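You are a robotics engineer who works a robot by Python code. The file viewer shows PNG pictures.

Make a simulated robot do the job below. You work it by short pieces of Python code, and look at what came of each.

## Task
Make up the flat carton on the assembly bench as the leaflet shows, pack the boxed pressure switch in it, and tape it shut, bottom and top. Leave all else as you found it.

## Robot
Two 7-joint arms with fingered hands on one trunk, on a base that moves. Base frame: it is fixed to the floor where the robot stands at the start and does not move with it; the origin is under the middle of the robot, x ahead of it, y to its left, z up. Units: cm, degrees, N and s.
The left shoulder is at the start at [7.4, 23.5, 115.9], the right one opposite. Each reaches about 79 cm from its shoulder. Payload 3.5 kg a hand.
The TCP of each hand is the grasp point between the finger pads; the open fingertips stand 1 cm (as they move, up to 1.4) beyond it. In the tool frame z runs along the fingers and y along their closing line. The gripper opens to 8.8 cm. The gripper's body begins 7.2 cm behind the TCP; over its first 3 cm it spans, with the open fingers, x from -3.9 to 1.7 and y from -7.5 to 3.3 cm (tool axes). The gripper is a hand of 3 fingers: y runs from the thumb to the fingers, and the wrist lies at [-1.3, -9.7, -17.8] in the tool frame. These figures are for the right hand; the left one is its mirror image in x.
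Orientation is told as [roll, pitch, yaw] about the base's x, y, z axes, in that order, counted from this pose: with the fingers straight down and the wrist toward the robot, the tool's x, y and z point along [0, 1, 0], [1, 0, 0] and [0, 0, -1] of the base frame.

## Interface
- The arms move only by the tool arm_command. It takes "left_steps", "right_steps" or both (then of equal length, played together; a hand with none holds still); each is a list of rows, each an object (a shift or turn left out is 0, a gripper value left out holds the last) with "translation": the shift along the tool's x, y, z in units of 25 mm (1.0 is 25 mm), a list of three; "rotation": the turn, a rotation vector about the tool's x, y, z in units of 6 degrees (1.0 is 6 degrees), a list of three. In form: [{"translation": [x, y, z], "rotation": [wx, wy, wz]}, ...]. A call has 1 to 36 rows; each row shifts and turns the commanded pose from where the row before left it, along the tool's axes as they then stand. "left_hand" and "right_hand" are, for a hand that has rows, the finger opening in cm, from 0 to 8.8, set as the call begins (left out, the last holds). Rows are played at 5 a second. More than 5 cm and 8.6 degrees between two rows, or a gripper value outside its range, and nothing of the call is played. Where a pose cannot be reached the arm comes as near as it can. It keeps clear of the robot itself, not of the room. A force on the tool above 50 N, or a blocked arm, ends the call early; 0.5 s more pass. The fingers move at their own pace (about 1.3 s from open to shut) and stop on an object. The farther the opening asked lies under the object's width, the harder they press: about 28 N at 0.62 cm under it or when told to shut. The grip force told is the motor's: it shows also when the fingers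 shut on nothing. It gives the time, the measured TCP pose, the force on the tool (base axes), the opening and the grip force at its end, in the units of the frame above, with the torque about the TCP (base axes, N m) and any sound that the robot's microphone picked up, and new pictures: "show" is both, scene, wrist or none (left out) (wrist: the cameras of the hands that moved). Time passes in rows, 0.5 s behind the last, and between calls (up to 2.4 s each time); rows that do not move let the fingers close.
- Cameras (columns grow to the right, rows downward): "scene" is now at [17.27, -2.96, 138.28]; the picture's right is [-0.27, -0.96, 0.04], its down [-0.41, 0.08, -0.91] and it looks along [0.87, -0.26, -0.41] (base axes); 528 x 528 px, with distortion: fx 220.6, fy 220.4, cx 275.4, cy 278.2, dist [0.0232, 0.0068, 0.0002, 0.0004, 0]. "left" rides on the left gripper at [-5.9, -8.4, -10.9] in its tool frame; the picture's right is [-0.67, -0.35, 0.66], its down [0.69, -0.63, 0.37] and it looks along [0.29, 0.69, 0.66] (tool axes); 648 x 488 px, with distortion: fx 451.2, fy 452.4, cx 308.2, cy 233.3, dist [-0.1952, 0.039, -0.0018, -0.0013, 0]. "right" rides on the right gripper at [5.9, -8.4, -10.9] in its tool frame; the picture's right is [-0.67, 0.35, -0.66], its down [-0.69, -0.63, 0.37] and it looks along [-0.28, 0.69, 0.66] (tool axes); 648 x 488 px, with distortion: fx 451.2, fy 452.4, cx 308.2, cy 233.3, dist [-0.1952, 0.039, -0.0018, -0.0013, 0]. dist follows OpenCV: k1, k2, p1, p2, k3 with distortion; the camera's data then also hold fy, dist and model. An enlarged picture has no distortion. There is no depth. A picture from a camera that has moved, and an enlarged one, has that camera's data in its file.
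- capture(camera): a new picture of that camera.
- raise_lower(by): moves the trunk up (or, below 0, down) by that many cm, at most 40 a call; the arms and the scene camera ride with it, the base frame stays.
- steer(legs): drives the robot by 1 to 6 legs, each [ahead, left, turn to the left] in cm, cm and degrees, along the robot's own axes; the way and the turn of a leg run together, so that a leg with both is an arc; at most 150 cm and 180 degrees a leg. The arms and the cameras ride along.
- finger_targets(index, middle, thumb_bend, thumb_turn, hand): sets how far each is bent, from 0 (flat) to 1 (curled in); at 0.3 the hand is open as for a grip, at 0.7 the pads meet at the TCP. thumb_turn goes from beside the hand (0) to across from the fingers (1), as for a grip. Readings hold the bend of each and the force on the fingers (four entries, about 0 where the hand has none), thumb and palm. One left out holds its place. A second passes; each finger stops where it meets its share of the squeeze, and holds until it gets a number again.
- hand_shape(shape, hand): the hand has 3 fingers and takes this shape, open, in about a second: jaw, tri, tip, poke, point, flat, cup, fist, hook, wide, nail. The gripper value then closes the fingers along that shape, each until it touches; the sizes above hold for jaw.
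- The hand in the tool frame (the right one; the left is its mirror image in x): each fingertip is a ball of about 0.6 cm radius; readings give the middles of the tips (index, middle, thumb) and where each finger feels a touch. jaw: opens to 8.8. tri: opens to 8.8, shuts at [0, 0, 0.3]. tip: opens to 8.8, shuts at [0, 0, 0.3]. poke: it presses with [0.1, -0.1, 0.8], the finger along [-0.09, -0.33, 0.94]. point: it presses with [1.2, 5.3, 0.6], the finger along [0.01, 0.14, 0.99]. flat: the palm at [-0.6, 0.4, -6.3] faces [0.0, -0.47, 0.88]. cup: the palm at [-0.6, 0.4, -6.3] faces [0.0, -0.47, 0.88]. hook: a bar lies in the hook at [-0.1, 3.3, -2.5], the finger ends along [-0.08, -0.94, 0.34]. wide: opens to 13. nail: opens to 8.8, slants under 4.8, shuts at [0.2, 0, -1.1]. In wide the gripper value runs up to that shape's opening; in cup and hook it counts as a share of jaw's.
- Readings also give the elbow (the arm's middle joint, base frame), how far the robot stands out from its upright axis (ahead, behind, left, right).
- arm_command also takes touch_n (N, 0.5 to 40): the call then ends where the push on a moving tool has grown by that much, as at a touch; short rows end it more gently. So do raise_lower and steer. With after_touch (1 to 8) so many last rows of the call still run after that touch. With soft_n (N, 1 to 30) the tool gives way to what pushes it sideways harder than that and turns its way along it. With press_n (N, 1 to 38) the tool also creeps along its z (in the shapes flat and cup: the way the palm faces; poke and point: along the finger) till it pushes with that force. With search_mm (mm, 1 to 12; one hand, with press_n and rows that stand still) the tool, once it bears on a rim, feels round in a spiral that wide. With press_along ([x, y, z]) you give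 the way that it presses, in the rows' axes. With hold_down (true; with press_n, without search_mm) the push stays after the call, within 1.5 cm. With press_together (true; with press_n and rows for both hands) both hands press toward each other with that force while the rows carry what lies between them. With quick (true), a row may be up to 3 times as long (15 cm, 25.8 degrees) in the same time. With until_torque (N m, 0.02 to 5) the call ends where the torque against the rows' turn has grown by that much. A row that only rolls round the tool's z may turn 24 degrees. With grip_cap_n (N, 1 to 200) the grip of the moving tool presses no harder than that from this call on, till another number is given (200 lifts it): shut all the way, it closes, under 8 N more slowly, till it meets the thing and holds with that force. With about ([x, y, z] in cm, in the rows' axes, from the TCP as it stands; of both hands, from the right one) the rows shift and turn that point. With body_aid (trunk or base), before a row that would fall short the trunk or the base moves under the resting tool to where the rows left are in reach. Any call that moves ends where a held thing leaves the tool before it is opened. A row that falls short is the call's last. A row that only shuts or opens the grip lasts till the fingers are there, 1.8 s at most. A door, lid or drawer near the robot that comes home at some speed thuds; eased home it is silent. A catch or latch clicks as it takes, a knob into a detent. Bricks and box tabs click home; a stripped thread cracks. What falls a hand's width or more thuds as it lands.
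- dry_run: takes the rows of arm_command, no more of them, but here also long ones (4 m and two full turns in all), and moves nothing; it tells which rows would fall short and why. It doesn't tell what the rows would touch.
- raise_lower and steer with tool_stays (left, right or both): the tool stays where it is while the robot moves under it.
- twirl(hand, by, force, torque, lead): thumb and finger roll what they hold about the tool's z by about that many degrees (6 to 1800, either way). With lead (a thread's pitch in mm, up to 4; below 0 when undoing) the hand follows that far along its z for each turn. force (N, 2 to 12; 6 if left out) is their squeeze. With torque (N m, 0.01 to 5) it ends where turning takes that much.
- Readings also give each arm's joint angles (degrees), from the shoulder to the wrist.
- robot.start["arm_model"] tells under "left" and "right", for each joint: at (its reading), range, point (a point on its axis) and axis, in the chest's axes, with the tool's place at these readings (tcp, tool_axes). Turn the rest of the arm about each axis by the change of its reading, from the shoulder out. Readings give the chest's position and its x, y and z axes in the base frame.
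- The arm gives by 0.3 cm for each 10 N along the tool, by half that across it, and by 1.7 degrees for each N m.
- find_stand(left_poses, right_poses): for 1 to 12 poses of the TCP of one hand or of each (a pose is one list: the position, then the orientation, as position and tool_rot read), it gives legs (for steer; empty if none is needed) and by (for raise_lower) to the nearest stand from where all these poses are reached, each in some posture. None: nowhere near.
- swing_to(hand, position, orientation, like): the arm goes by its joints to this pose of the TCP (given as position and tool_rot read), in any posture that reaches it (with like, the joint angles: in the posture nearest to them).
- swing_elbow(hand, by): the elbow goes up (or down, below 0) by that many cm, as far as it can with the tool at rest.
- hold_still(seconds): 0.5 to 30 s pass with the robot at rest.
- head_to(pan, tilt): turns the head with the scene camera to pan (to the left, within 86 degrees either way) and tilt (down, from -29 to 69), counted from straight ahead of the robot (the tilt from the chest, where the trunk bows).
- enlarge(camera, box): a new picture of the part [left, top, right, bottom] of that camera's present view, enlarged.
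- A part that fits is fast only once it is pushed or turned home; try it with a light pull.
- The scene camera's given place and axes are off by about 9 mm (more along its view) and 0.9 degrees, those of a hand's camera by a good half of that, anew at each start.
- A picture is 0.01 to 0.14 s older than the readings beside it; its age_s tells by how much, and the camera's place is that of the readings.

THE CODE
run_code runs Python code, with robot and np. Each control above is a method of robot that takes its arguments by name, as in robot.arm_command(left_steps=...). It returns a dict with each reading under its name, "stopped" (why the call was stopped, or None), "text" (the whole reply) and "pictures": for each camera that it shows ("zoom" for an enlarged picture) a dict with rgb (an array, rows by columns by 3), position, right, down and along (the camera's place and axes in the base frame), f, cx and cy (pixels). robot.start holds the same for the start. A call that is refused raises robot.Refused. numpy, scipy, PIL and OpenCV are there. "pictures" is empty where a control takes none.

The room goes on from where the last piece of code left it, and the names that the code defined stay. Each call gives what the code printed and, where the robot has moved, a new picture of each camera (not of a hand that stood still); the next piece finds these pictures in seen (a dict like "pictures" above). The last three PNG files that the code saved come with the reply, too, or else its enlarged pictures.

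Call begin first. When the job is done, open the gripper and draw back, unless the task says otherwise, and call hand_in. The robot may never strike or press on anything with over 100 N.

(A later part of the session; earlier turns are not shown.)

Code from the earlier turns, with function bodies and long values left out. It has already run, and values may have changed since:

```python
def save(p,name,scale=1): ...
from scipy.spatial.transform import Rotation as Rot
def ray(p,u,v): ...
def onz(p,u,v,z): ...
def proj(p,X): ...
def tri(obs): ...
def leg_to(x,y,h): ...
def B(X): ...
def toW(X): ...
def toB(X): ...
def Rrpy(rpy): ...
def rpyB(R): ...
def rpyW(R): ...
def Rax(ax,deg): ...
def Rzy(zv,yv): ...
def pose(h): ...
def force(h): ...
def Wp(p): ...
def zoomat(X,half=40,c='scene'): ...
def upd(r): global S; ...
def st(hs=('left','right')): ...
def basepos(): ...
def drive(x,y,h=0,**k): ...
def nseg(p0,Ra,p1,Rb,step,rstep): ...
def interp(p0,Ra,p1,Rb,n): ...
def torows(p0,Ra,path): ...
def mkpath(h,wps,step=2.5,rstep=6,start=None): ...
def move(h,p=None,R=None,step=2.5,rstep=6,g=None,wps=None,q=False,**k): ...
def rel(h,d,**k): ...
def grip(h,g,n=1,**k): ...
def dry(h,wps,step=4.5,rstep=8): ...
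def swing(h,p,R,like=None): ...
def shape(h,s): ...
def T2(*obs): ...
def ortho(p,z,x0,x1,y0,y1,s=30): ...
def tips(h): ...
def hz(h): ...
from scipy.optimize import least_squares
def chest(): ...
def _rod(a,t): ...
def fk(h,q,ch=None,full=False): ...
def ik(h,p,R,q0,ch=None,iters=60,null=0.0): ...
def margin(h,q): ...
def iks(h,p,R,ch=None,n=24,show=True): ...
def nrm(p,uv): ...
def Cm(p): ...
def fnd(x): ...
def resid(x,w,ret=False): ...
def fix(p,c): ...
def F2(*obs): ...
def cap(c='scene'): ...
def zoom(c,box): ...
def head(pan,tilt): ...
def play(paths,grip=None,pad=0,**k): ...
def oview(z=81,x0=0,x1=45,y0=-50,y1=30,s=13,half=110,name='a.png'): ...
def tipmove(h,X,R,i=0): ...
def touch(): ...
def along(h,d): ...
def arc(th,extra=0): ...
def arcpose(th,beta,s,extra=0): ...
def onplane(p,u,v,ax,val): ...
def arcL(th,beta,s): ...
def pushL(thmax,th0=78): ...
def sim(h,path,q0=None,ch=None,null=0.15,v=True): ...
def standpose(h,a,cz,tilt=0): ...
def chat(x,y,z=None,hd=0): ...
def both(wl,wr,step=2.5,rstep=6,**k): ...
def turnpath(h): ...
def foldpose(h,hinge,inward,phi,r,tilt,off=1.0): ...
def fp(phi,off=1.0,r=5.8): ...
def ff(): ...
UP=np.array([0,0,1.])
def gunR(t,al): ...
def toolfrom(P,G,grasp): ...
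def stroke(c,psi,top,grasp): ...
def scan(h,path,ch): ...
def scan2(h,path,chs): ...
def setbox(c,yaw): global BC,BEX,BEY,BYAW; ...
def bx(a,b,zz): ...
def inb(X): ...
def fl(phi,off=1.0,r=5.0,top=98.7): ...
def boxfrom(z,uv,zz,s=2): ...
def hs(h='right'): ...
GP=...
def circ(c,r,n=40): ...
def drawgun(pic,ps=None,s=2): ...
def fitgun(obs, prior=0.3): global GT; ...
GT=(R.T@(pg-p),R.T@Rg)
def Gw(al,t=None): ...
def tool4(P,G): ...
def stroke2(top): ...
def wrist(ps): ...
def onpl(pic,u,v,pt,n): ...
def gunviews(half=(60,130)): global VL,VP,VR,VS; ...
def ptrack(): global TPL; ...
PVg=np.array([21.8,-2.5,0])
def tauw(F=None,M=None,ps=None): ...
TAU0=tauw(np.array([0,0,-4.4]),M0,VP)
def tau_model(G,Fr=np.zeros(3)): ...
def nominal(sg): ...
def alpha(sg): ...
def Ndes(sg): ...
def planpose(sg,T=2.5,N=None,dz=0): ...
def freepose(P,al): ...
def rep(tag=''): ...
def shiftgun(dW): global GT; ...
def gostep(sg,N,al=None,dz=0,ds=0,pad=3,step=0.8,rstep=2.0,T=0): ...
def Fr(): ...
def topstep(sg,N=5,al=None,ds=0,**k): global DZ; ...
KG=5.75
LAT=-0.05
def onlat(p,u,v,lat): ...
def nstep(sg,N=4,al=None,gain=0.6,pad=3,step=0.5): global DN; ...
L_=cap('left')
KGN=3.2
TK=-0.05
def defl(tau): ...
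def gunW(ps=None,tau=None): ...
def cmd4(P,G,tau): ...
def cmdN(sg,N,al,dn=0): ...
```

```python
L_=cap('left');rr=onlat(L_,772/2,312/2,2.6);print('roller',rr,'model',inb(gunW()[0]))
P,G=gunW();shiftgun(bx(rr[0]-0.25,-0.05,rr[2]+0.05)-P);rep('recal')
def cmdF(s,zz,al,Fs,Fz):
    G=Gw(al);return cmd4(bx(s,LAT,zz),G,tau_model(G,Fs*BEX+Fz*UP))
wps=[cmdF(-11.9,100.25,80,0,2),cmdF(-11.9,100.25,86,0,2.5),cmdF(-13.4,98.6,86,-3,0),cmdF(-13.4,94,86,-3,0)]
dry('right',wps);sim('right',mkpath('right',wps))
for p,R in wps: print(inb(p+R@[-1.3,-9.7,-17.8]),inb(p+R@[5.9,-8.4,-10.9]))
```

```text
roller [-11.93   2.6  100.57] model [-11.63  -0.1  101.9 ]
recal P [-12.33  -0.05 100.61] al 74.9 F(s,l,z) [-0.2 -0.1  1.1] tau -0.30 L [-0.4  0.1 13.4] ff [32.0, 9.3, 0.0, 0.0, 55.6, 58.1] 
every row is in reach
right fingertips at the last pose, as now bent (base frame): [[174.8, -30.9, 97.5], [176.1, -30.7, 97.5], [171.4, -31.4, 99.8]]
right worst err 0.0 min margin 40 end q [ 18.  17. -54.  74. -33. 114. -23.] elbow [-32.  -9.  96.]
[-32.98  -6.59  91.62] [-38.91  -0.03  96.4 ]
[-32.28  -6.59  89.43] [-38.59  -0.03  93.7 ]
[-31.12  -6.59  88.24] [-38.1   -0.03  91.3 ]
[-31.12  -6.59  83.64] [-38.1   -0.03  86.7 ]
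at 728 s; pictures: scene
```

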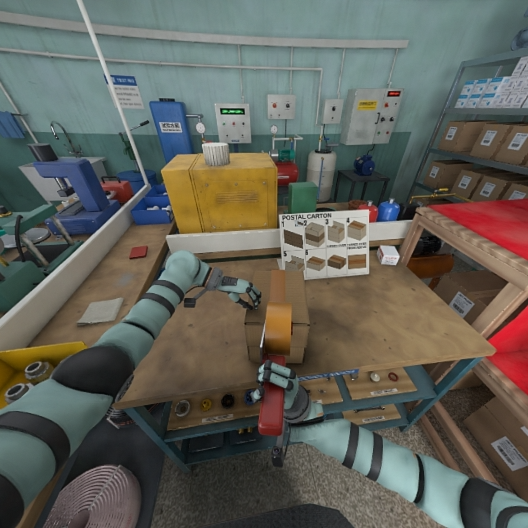

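```python
move('right',wps=[cmdF(-12.0,100.3,79,0,2),cmdF(-12.0,100.3,85,0,3)],step=0.6,rstep=1.8,q=True,pad=3);rep()
for i in range(3):
    rel('right',-0.3*BEX,pad=3,q=True);rep(i)
save(drawgun(cap('left')),'c.png')
```

```text
P [-12.02  -0.   100.47] al 85.3 F(s,l,z) [-0.4 -0.4  3.6] tau 0.28 L [ 0.   0.4 13.4] ff [28.8, 9.7, 0.1, 0.0, 54.2, 54.5] 
0 P [-12.3   -0.14 100.22] al 85.1 F(s,l,z) [-0.9 -0.1  3.7] tau 0.26 L [ 0.1  0.7 13.3] ff [28.8, 10.2, 0.0, 0.1, 53.7, 54.5] 
1 P [-12.63  -0.08 100.1 ] al 84.8 F(s,l,z) [-1.5 -0.1  4. ] tau 0.24 L [ 0.7 -0.2 13. ] ff [28.7, 10.1, 0.0, 0.1, 53.5, 54.5] 
2 P [-13.09  -0.09  99.77] al 83.7 F(s,l,z) [-2.5  0.1  4. ] tau 0.15 L [ 1.   0.3 12.4] ff [28.7, 10.0, 0.0, 0.0, 53.2, 54.9]
at 733 s; pictures: scene, right, c.png
```

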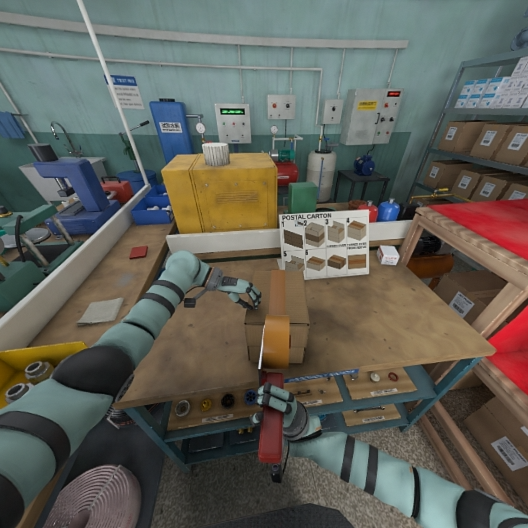

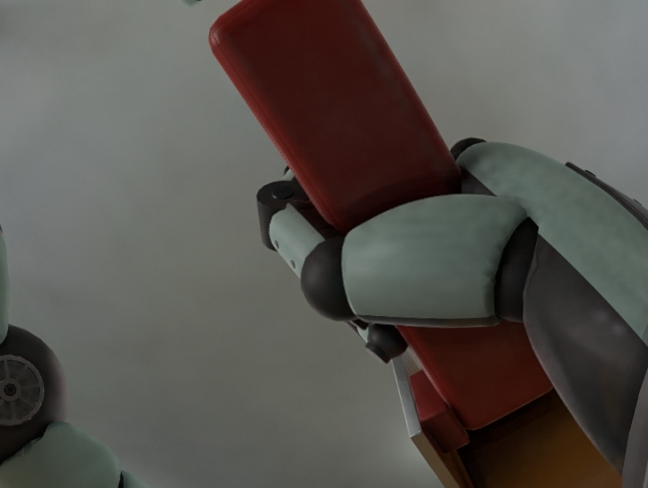

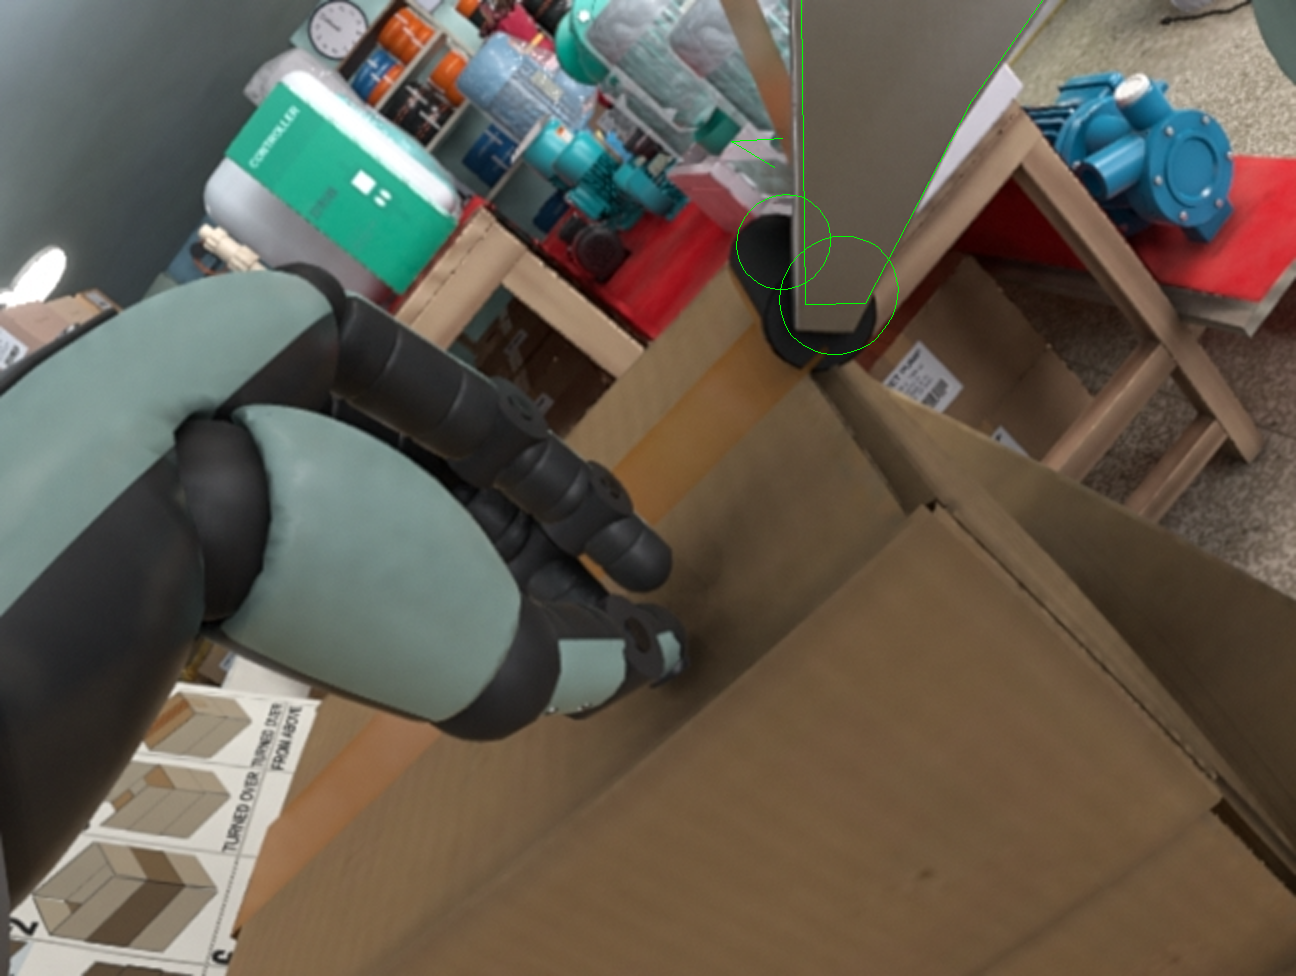

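```python
for i in range(7):
    F=Fr();N=np.hypot(F[0],F[2]);an=np.degrees(np.arctan2(-F[0],F[2]))
    if an>72 or N<1.5: break
    up=0.7 if N>4.3 else 0.0
    rel('right',-(0.12 if an>42 else 0.18)*BEX+UP*up,pad=3,q=True);rep((i,round(N,1),round(an)))
save(drawgun(cap('left')),'c.png')
```

```text
(0, np.float64(4.7), 32) P [-13.58  -0.27  99.43] al 81.2 F(s,l,z) [-1.9 -0.   2.6] tau -0.06 L [ 0.3  0.4 12.9] ff [29.4, 10.1, 0.1, 0.0, 53.5, 55.8] 
(1, np.float64(3.2), 36) P [-14.64  -0.13  96.36] al 73.0 F(s,l,z) [ 0.2 -0.   0.3] tau -0.48 L [ 0.5  0.4 13.2] ff [33.0, 8.6, 0.0, 0.1, 58.4, 59.3]
at 735 s; pictures: scene, right, c.png
```

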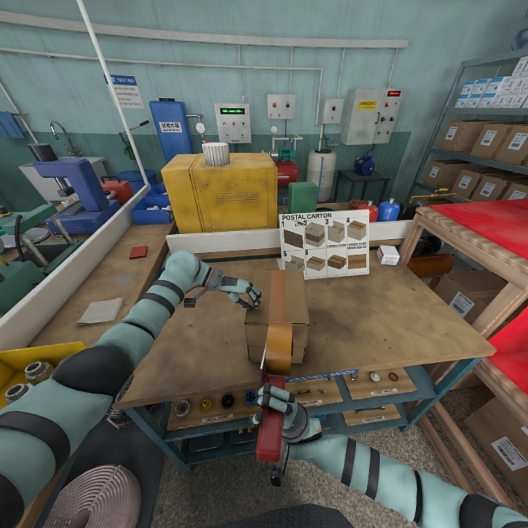

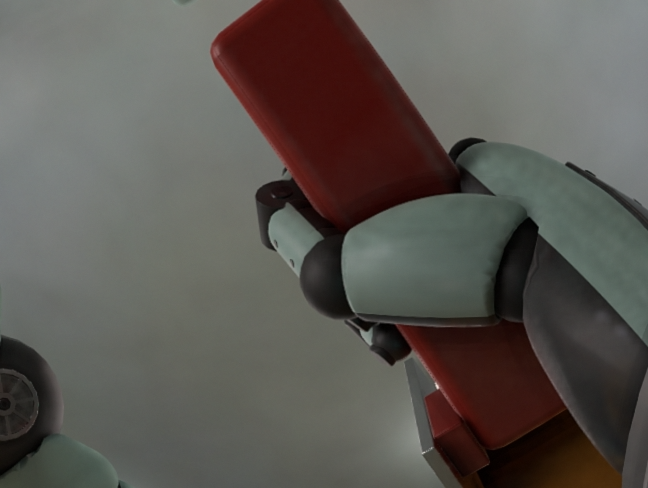

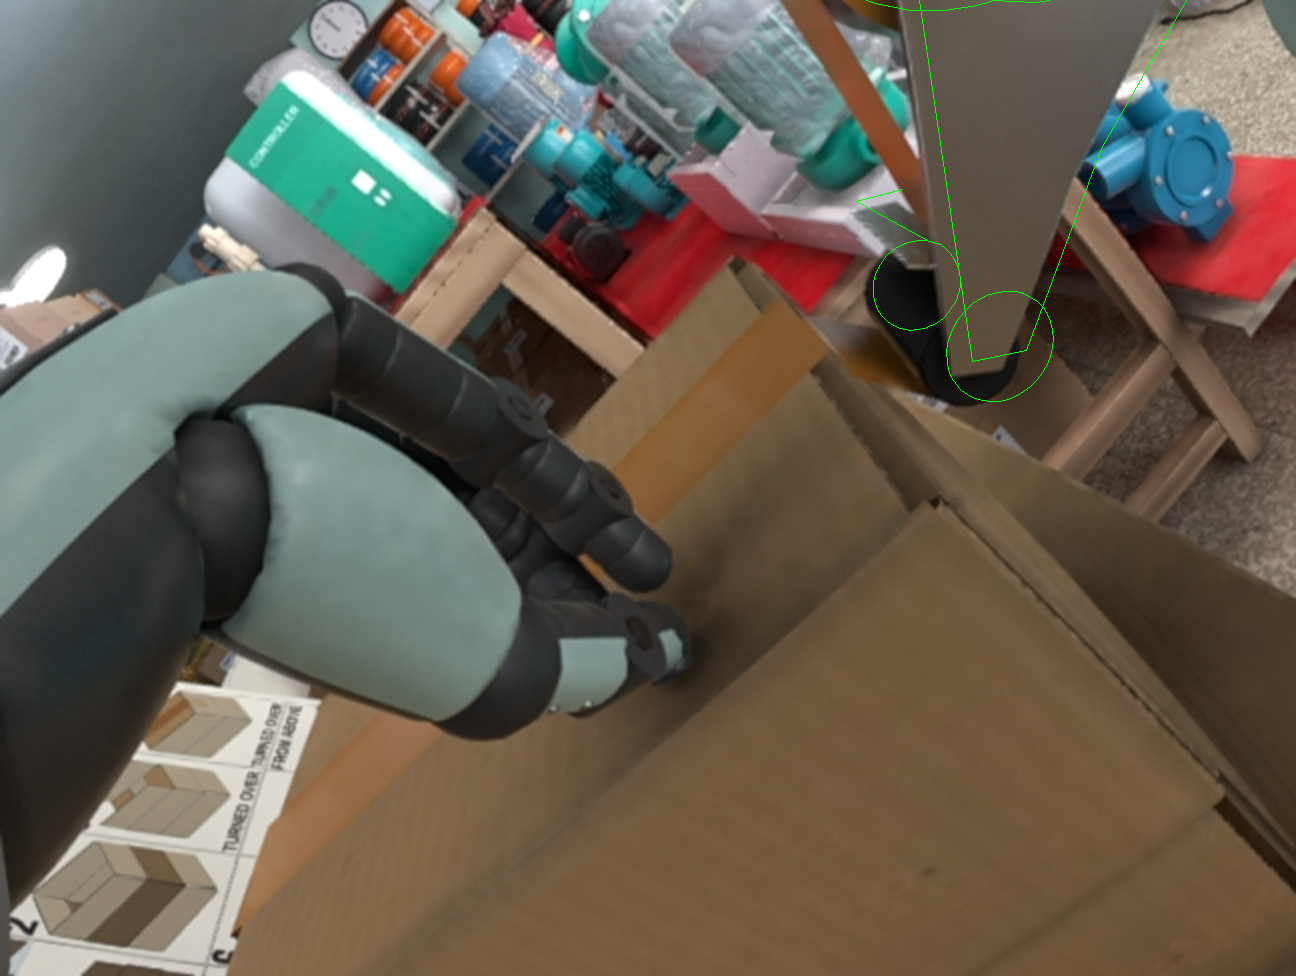

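```python
L_=cap('left');rr=onlat(L_,968/2,353/2,2.6);print('roller',rr,'model',inb(gunW()[0]))
save(zoomat(bx(-13,1,97.5),70,'left'),'a.png',1.5)
save(zoomat(bx(-8,0,99),45),'b.png',2)
```

```text
roller [-14.06   2.6   96.84] model [-14.64  -0.13  96.36]
at 735 s; pictures: a.png, b.png
```

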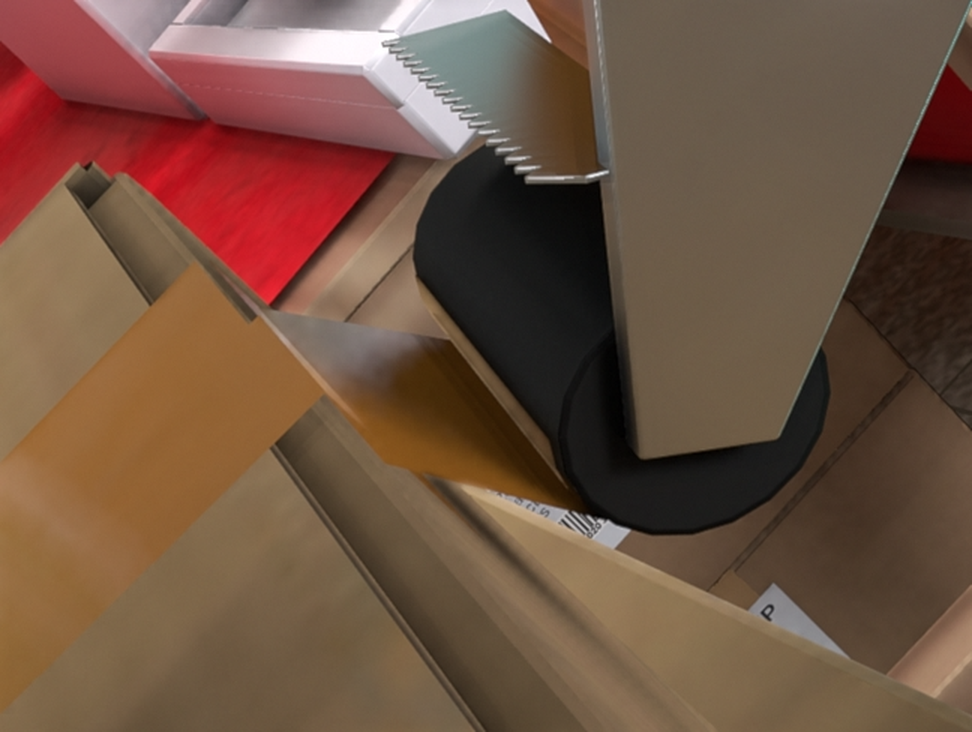

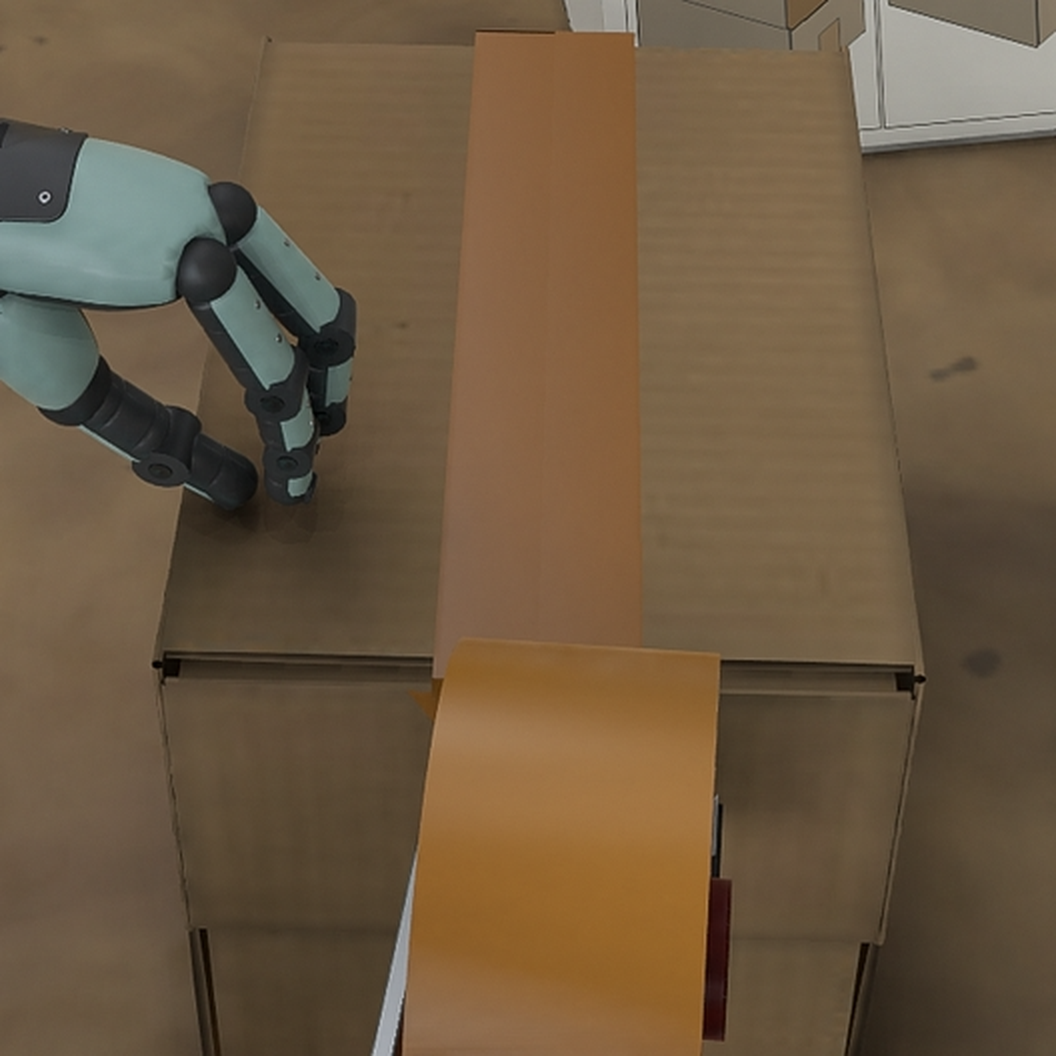

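```python
P,G=gunW();shiftgun(bx(rr[0]-0.25,0.0,rr[2]+0.05)-P);rep('recal')
LAT=-0.1
move('right',*cmdF(-14.0,97.8,84,0,0),step=0.6,rstep=1.8,q=True,pad=3);rep()
SW=-13.6
def wallstep(zz,N=4.5,al=84,gain=0.6):
    global SW
    move('right',*cmdF(SW,zz,al,-N,0),step=0.5,rstep=1.8,q=True,pad=3);rep((zz,round(SW,2)))
    c=0.06+0.95*np.cos(np.radians(al-6.5))**2
    SW+=np.clip(gain*c*(N+Fr()[0]),-0.3,0.2)
for i in range(4):
    wallstep(97.6)
    if Fr()[0]<-3.5: break
save(drawgun(cap('left')),'c.png')
```

```text
recal P [-14.23  -0.    96.91] al 74.7 F(s,l,z) [ 0.2 -0.   0.3] tau -0.47 L [ 0.5  0.4 13.2] ff [33.0, 8.6, 0.0, 0.1, 58.4, 59.3] 
 P [-13.91   0.06  98.45] al 85.2 F(s,l,z) [-0.2 -0.1  0.4] tau -0.41 L [ 0.1 -0.1 13.2] ff [32.3, 8.4, 0.1, 0.0, 58.6, 59.2] 
(97.6, -13.6) P [-13.39  -0.22  98.3 ] al 85.9 F(s,l,z) [-1.9  0.1  0.2] tau -0.53 L [-0.2  0.3 13.4] ff [32.6, 8.7, 0.0, 0.1, 59.4, 59.5] 
(97.6, np.float64(-13.44)) P [-13.37  -0.05  97.82] al 84.6 F(s,l,z) [-2.8 -0.2  0.6] tau -0.57 L [ 0.3  0.3 13.5] ff [32.6, 8.4, 0.0, 0.0, 59.8, 59.8] 
(97.6, np.float64(-13.33)) P [-13.33  -0.17  97.81] al 84.7 F(s,l,z) [-4.3  0.   0.7] tau -0.58 L [ 0.2 -0.3 12.4] ff [32.9, 8.8, 0.0, 0.0, 60.2, 60.3]
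at 740 s; pictures: scene, right, c.png
```

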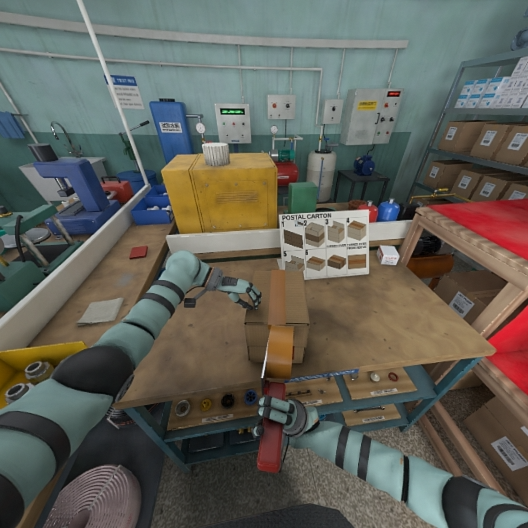

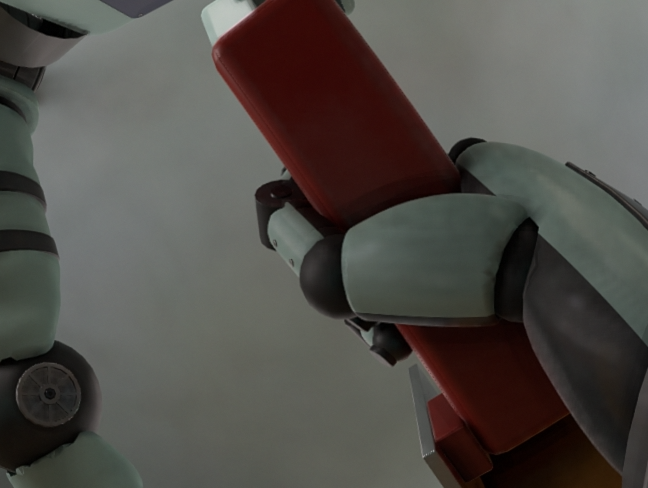

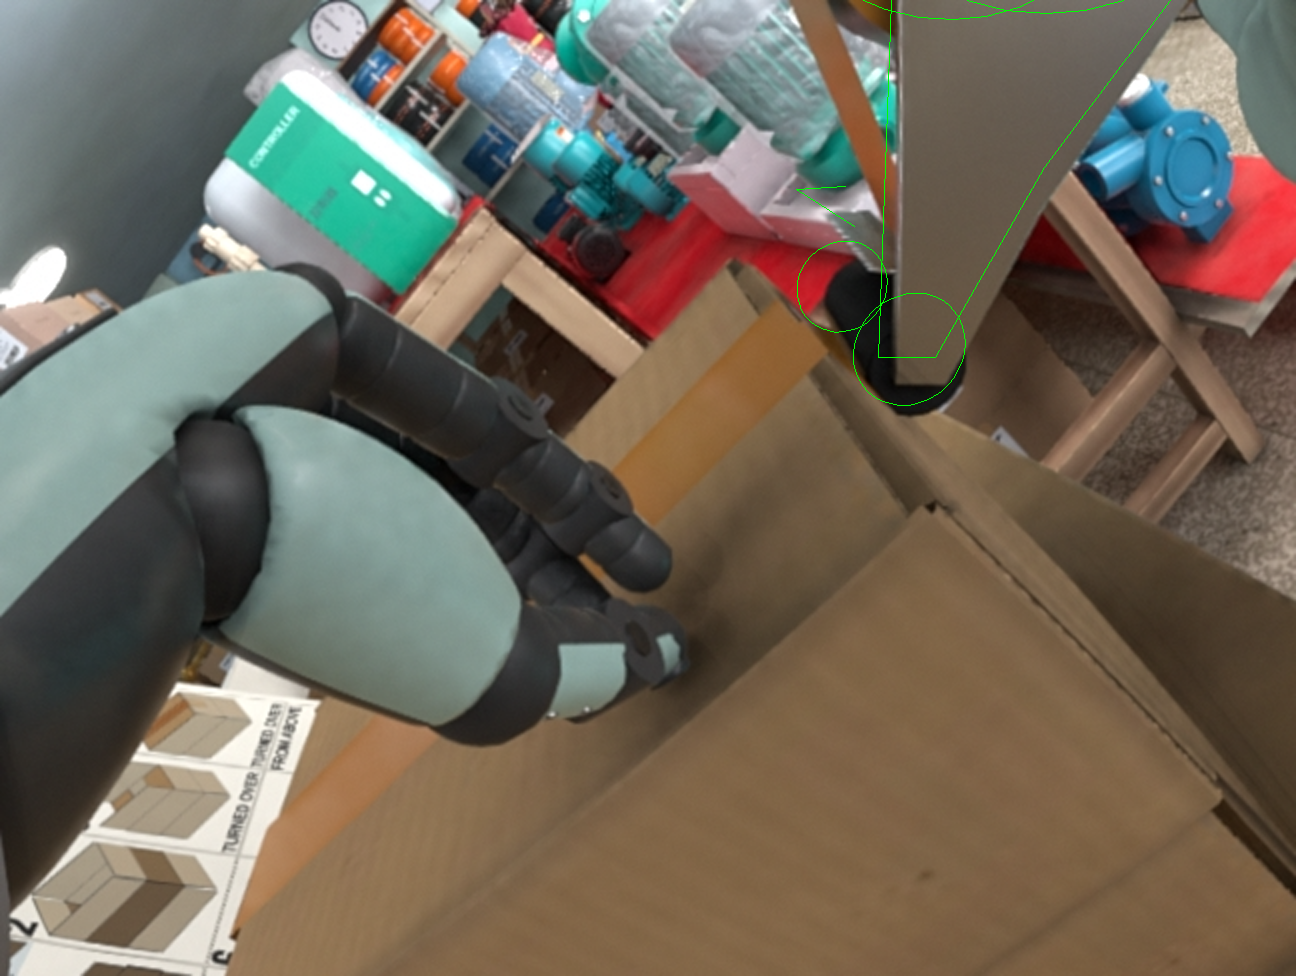

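```python
L_=cap('left');print('roller',onlat(L_,913/2,363/2,2.6))
for zz in [96.8,96,95.2,94.4,94.0]:
    wallstep(zz,al=82)
save(drawgun(cap('left')),'c.png')
save(zoomat(bx(-10,0,97),45),'b.png',2)
```

```text
roller [-13.18   2.6   97.58]
(96.8, np.float64(-13.31)) P [-13.53  -0.18  96.26] al 80.8 F(s,l,z) [-5.5 -0.3  0.7] tau -0.72 L [ 0.9 -0.3 12.7] ff [33.4, 8.6, 0.1, 0.0, 61.8, 60.9] 
(96, np.float64(-13.38)) P [-13.44  -0.06  96.04] al 81.5 F(s,l,z) [-4.8  0.1  0.4] tau -0.70 L [ 1.2 -0.  13.1] ff [33.4, 8.2, 0.0, 0.1, 61.9, 60.8] 
(95.2, np.float64(-13.4)) P [-13.35  -0.19  95.12] al 82.2 F(s,l,z) [-4.8  0.1  1. ] tau -0.66 L [ 1.  -0.4 13. ] ff [33.3, 8.3, 0.1, 0.1, 61.9, 60.5] 
(94.4, np.float64(-13.42)) P [-13.24   0.05  94.51] al 82.4 F(s,l,z) [-3.6 -0.   0.8] tau -0.64 L [ 1.2 -0.1 12.6] ff [33.0, 8.2, 0.0, 0.0, 62.0, 60.5] 
(94.0, np.float64(-13.36)) P [-13.16  -0.05  94.77] al 83.9 F(s,l,z) [-2.8 -0.1  0.5] tau -0.57 L [ 1.2  0.4 13.2] ff [32.8, 8.4, 0.0, 0.1, 60.6, 59.9]
at 745 s; pictures: scene, right, c.png, b.png
```

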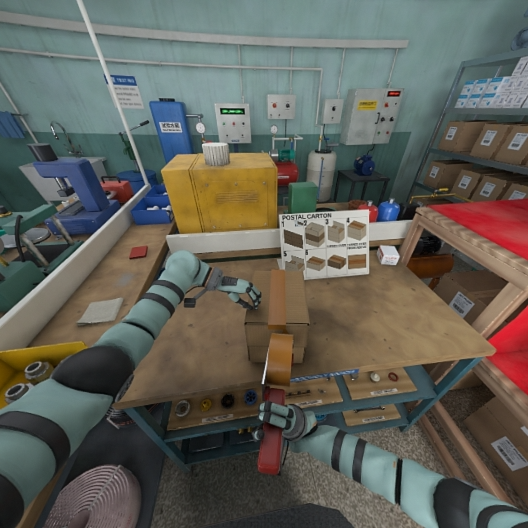

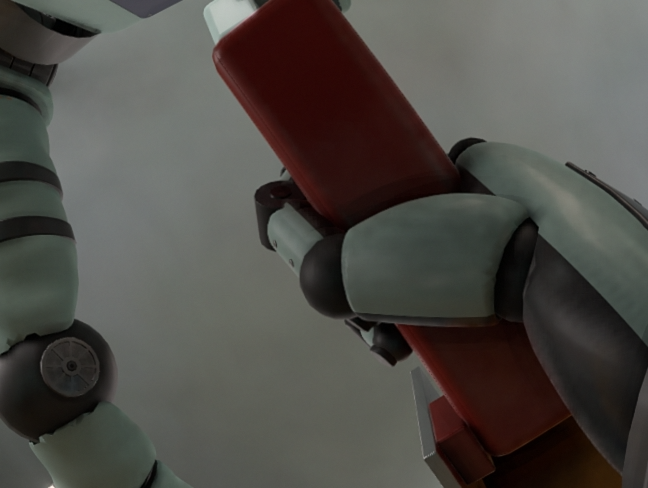

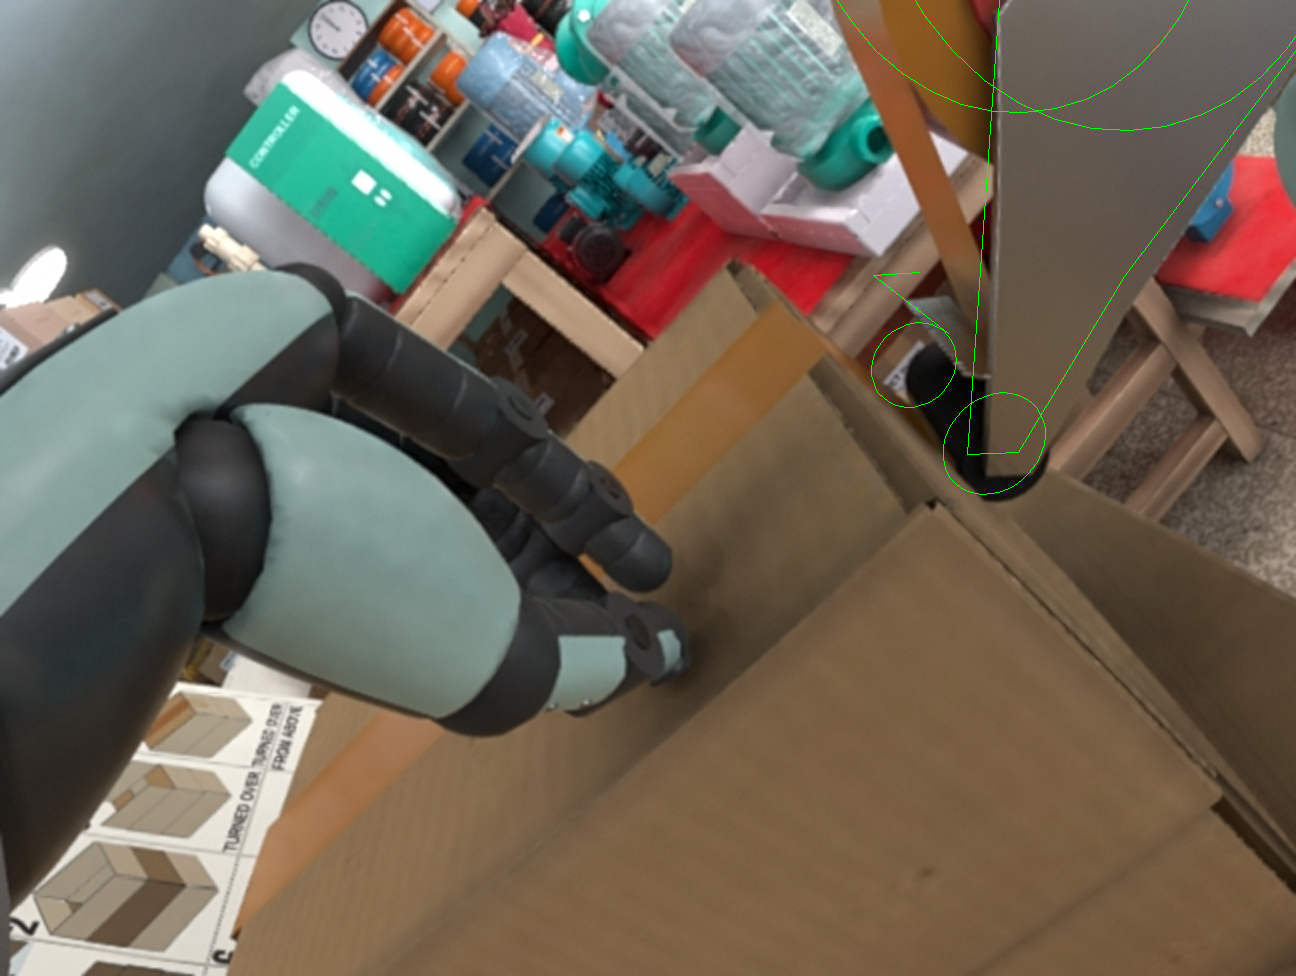

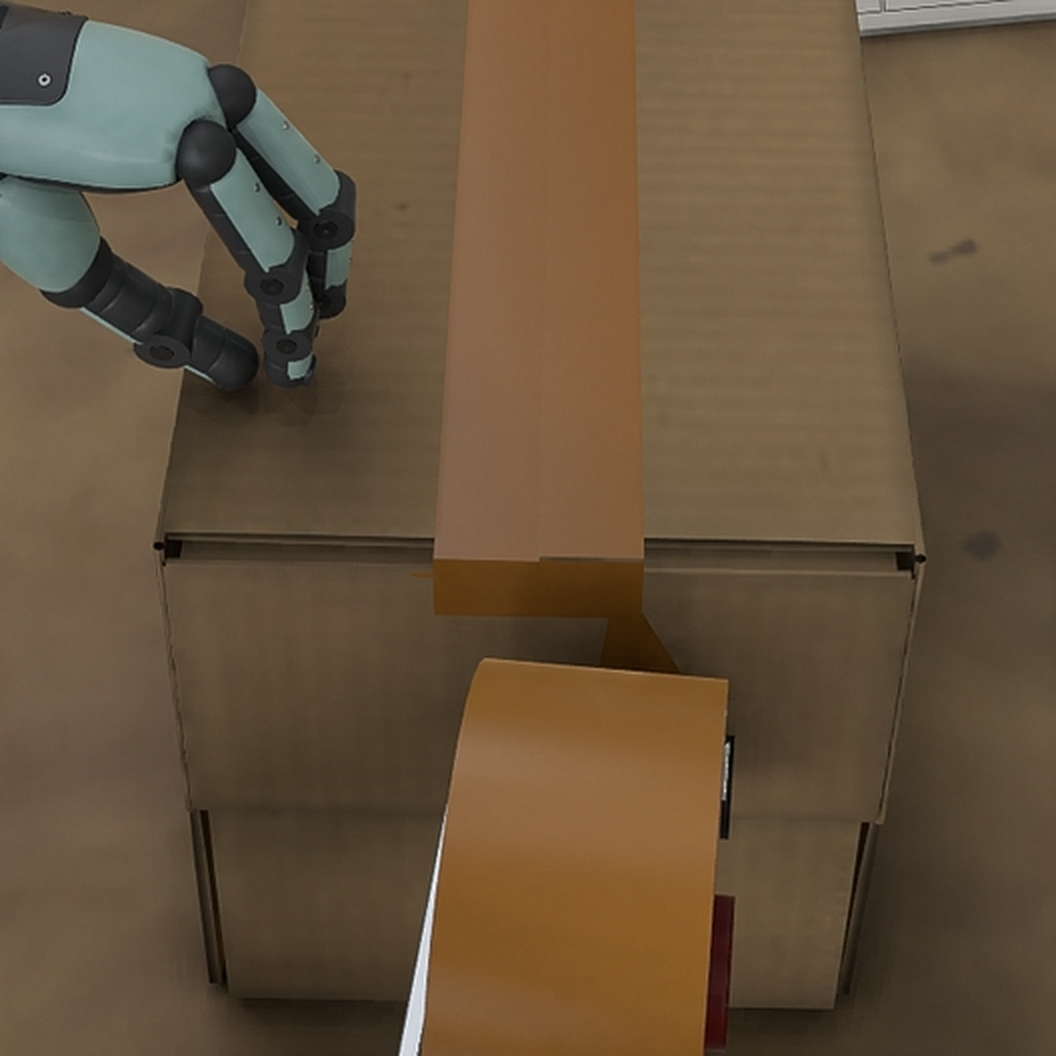

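```python
VS=zoomat(bx(-20,0,98),62);VL=zoomat(bx(-14.5,1,96),110,'left');VL0=cap('left')
save(drawgun(VS),'a.png');save(drawgun(VL),'b.png')
P,G=gunW();print(np.array([G[:,2]@BEX,G[:,2]@BEY,G[2,2]]))
```

```text
[ 0. -1.  0.]
at 745 s; pictures: a.png, b.png
```

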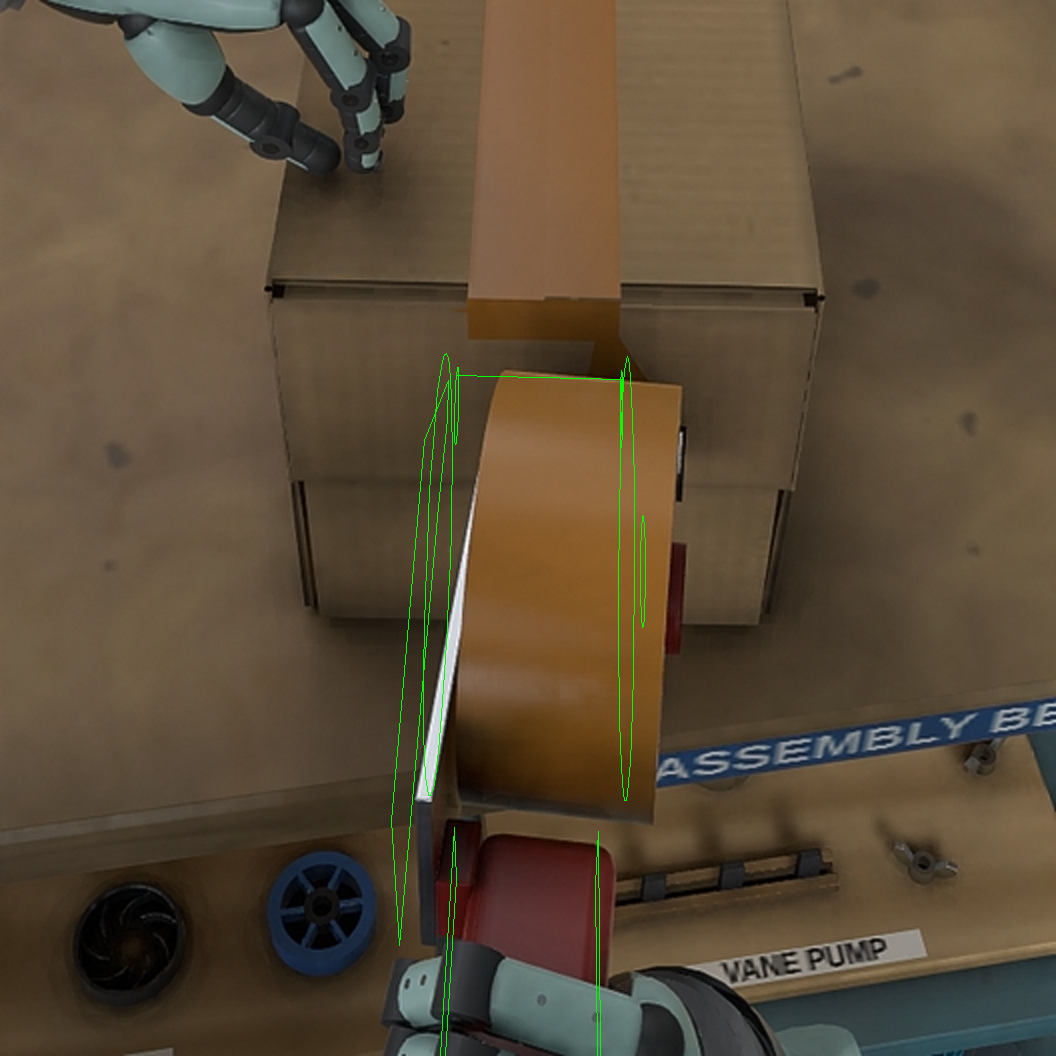

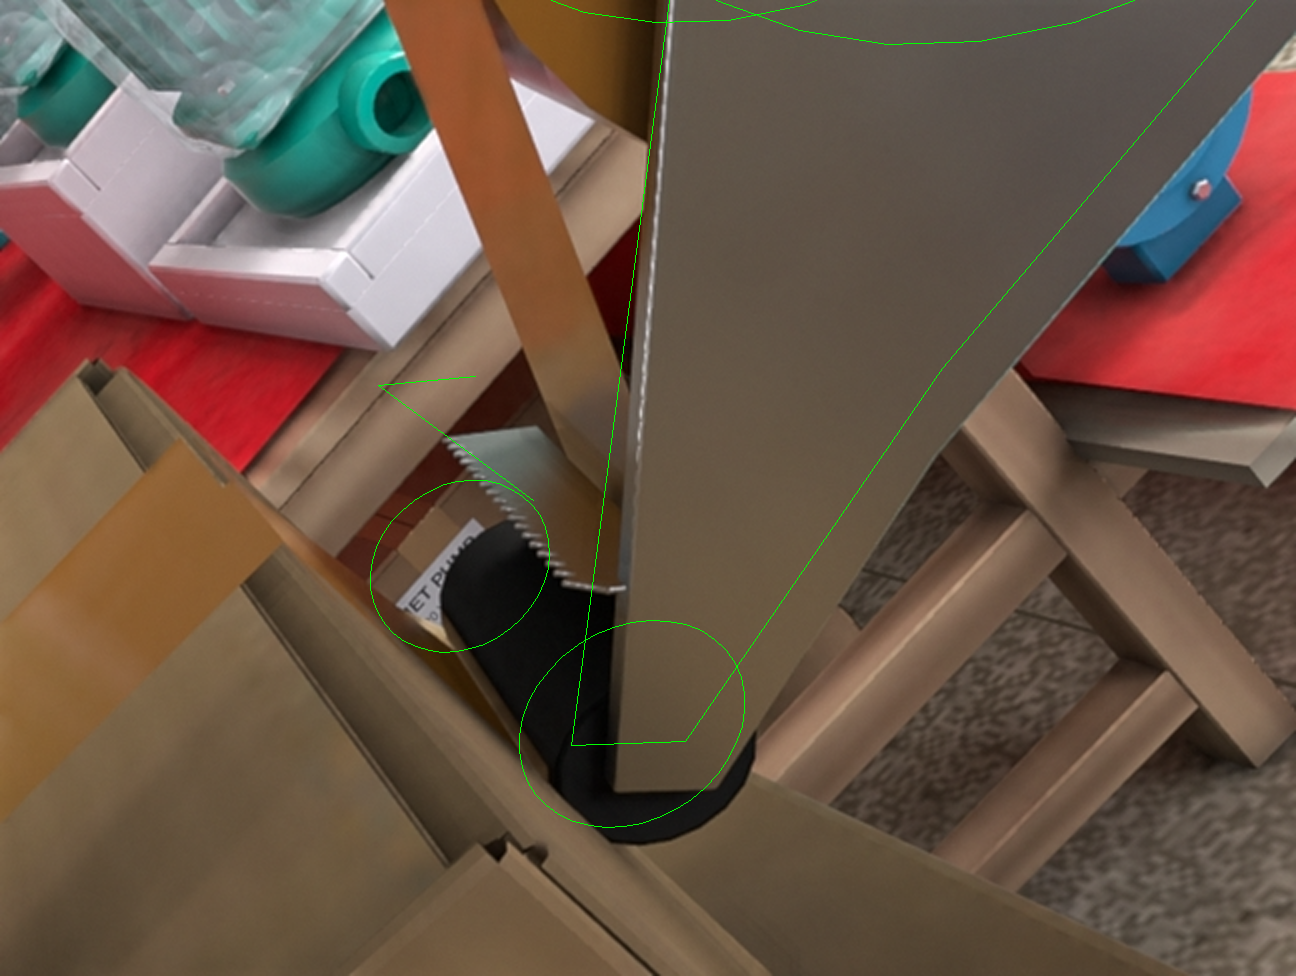

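```python
GP.update(btipL=[1.18,-2.6,-2.56],p0=[-0.5,-0.6,-2.95],p1=[0.2,0.4,-2.95])
def setgun(P,G,tau=None):
    global GT
    tau=tauw() if tau is None else tau
    p,R=pose('right');pv=P+G@PVg;G0=G@Rax('z',-defl(tau));GT=(R.T@(pv-G0@PVg-p),R.T@G0)
def fitW(obs,prior=0.3,apply=True):
    P0,G0=gunW()
    def f(x):
        P=P0+x[:3];G=G0@Rot.from_rotvec(x[3:]/20).as_matrix();r=[]
        for pic,pts,s in obs:
            for k,uv in pts.items():
                X=P+G@np.array(GP[k]);d=np.linalg.norm(X-pic['position'])
                r+=list((proj(pic,X)[0]-((np.array(uv)+.5)/s-.5))*d/pic['f']*10)
        return np.r_[r,x*prior]
    o=least_squares(f,np.zeros(6));x=o.x;P=P0+x[:3];G=G0@Rot.from_rotvec(x[3:]/20).as_matrix()
    print('res mm',o.fun[:-6].round(1),'rot',np.degrees(x[3:]/20).round(1),'P',inb(P),'w axis',np.array([G[:,2]@BEX,G[:,2]@BEY,G[2,2]]).round(3))
    if apply: setgun(P,G)
    return P,G
GT_far=GT
fitW([(VS,dict(hub=(677,598),pB=(417,798),plateo=(422,943),btip=(683,430),roller=(681,465)),2),(VL,dict(btip=(443,440),btipL=(565,583),broot=(535,427),p0=(615,792),p1=(716,788)),2)])
rep();save(drawgun(VS),'a.png');save(drawgun(VL),'b.png')
for al in [90,95,100,105]:
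    wps=[cmdF(-14,97,al,0,0),cmdF(-13.4,97,al,-4.5,0),cmdF(-13.4,93.6,al,-4.5,0)];print(al);dry('right',wps)
```

```text
res mm [ 1.5 -0.5 -0.5  0.7 -0.5 -0.6 -0.4 -0.5  0.4 -0.7  0.7  0.1  0.7  0.5  0.4 -0.  -0.3 -0.2  0.1 -0.5] rot [-0.1  5.3 -4.6] P [-13.38  -2.13  92.56] w axis [-0.09 -1.    0.02]
 P [-13.31  -2.14  92.78] al 79.9 F(s,l,z) [-2.8 -0.1  0.5] tau -0.54 L [ 1.2  0.4 13.2] ff [32.8, 8.4, 0.0, 0.1, 60.6, 59.9] 
90
every row is in reach
right fingertips at the last pose, as now bent (base frame): [[174.0, -31.1, 96.2], [175.2, -30.9, 96.4], [170.3, -32.0, 98.0]]
95
every row is in reach
right fingertips at the last pose, as now bent (base frame): [[173.9, -31.2, 94.3], [175.1, -30.9, 94.5], [170.1, -32.0, 95.9]]
100
every row is in reach
right fingertips at the last pose, as now bent (base frame): [[173.9, -31.1, 92.3], [175.1, -30.9, 92.6], [170.1, -32.0, 93.7]]
105
every row is in reach
right fingertips at the last pose, as now bent (base frame): [[174.1, -31.1, 90.4], [175.3, -30.9, 90.8], [170.2, -32.0, 91.6]]
at 745 s; pictures: scene, a.png, b.png
```

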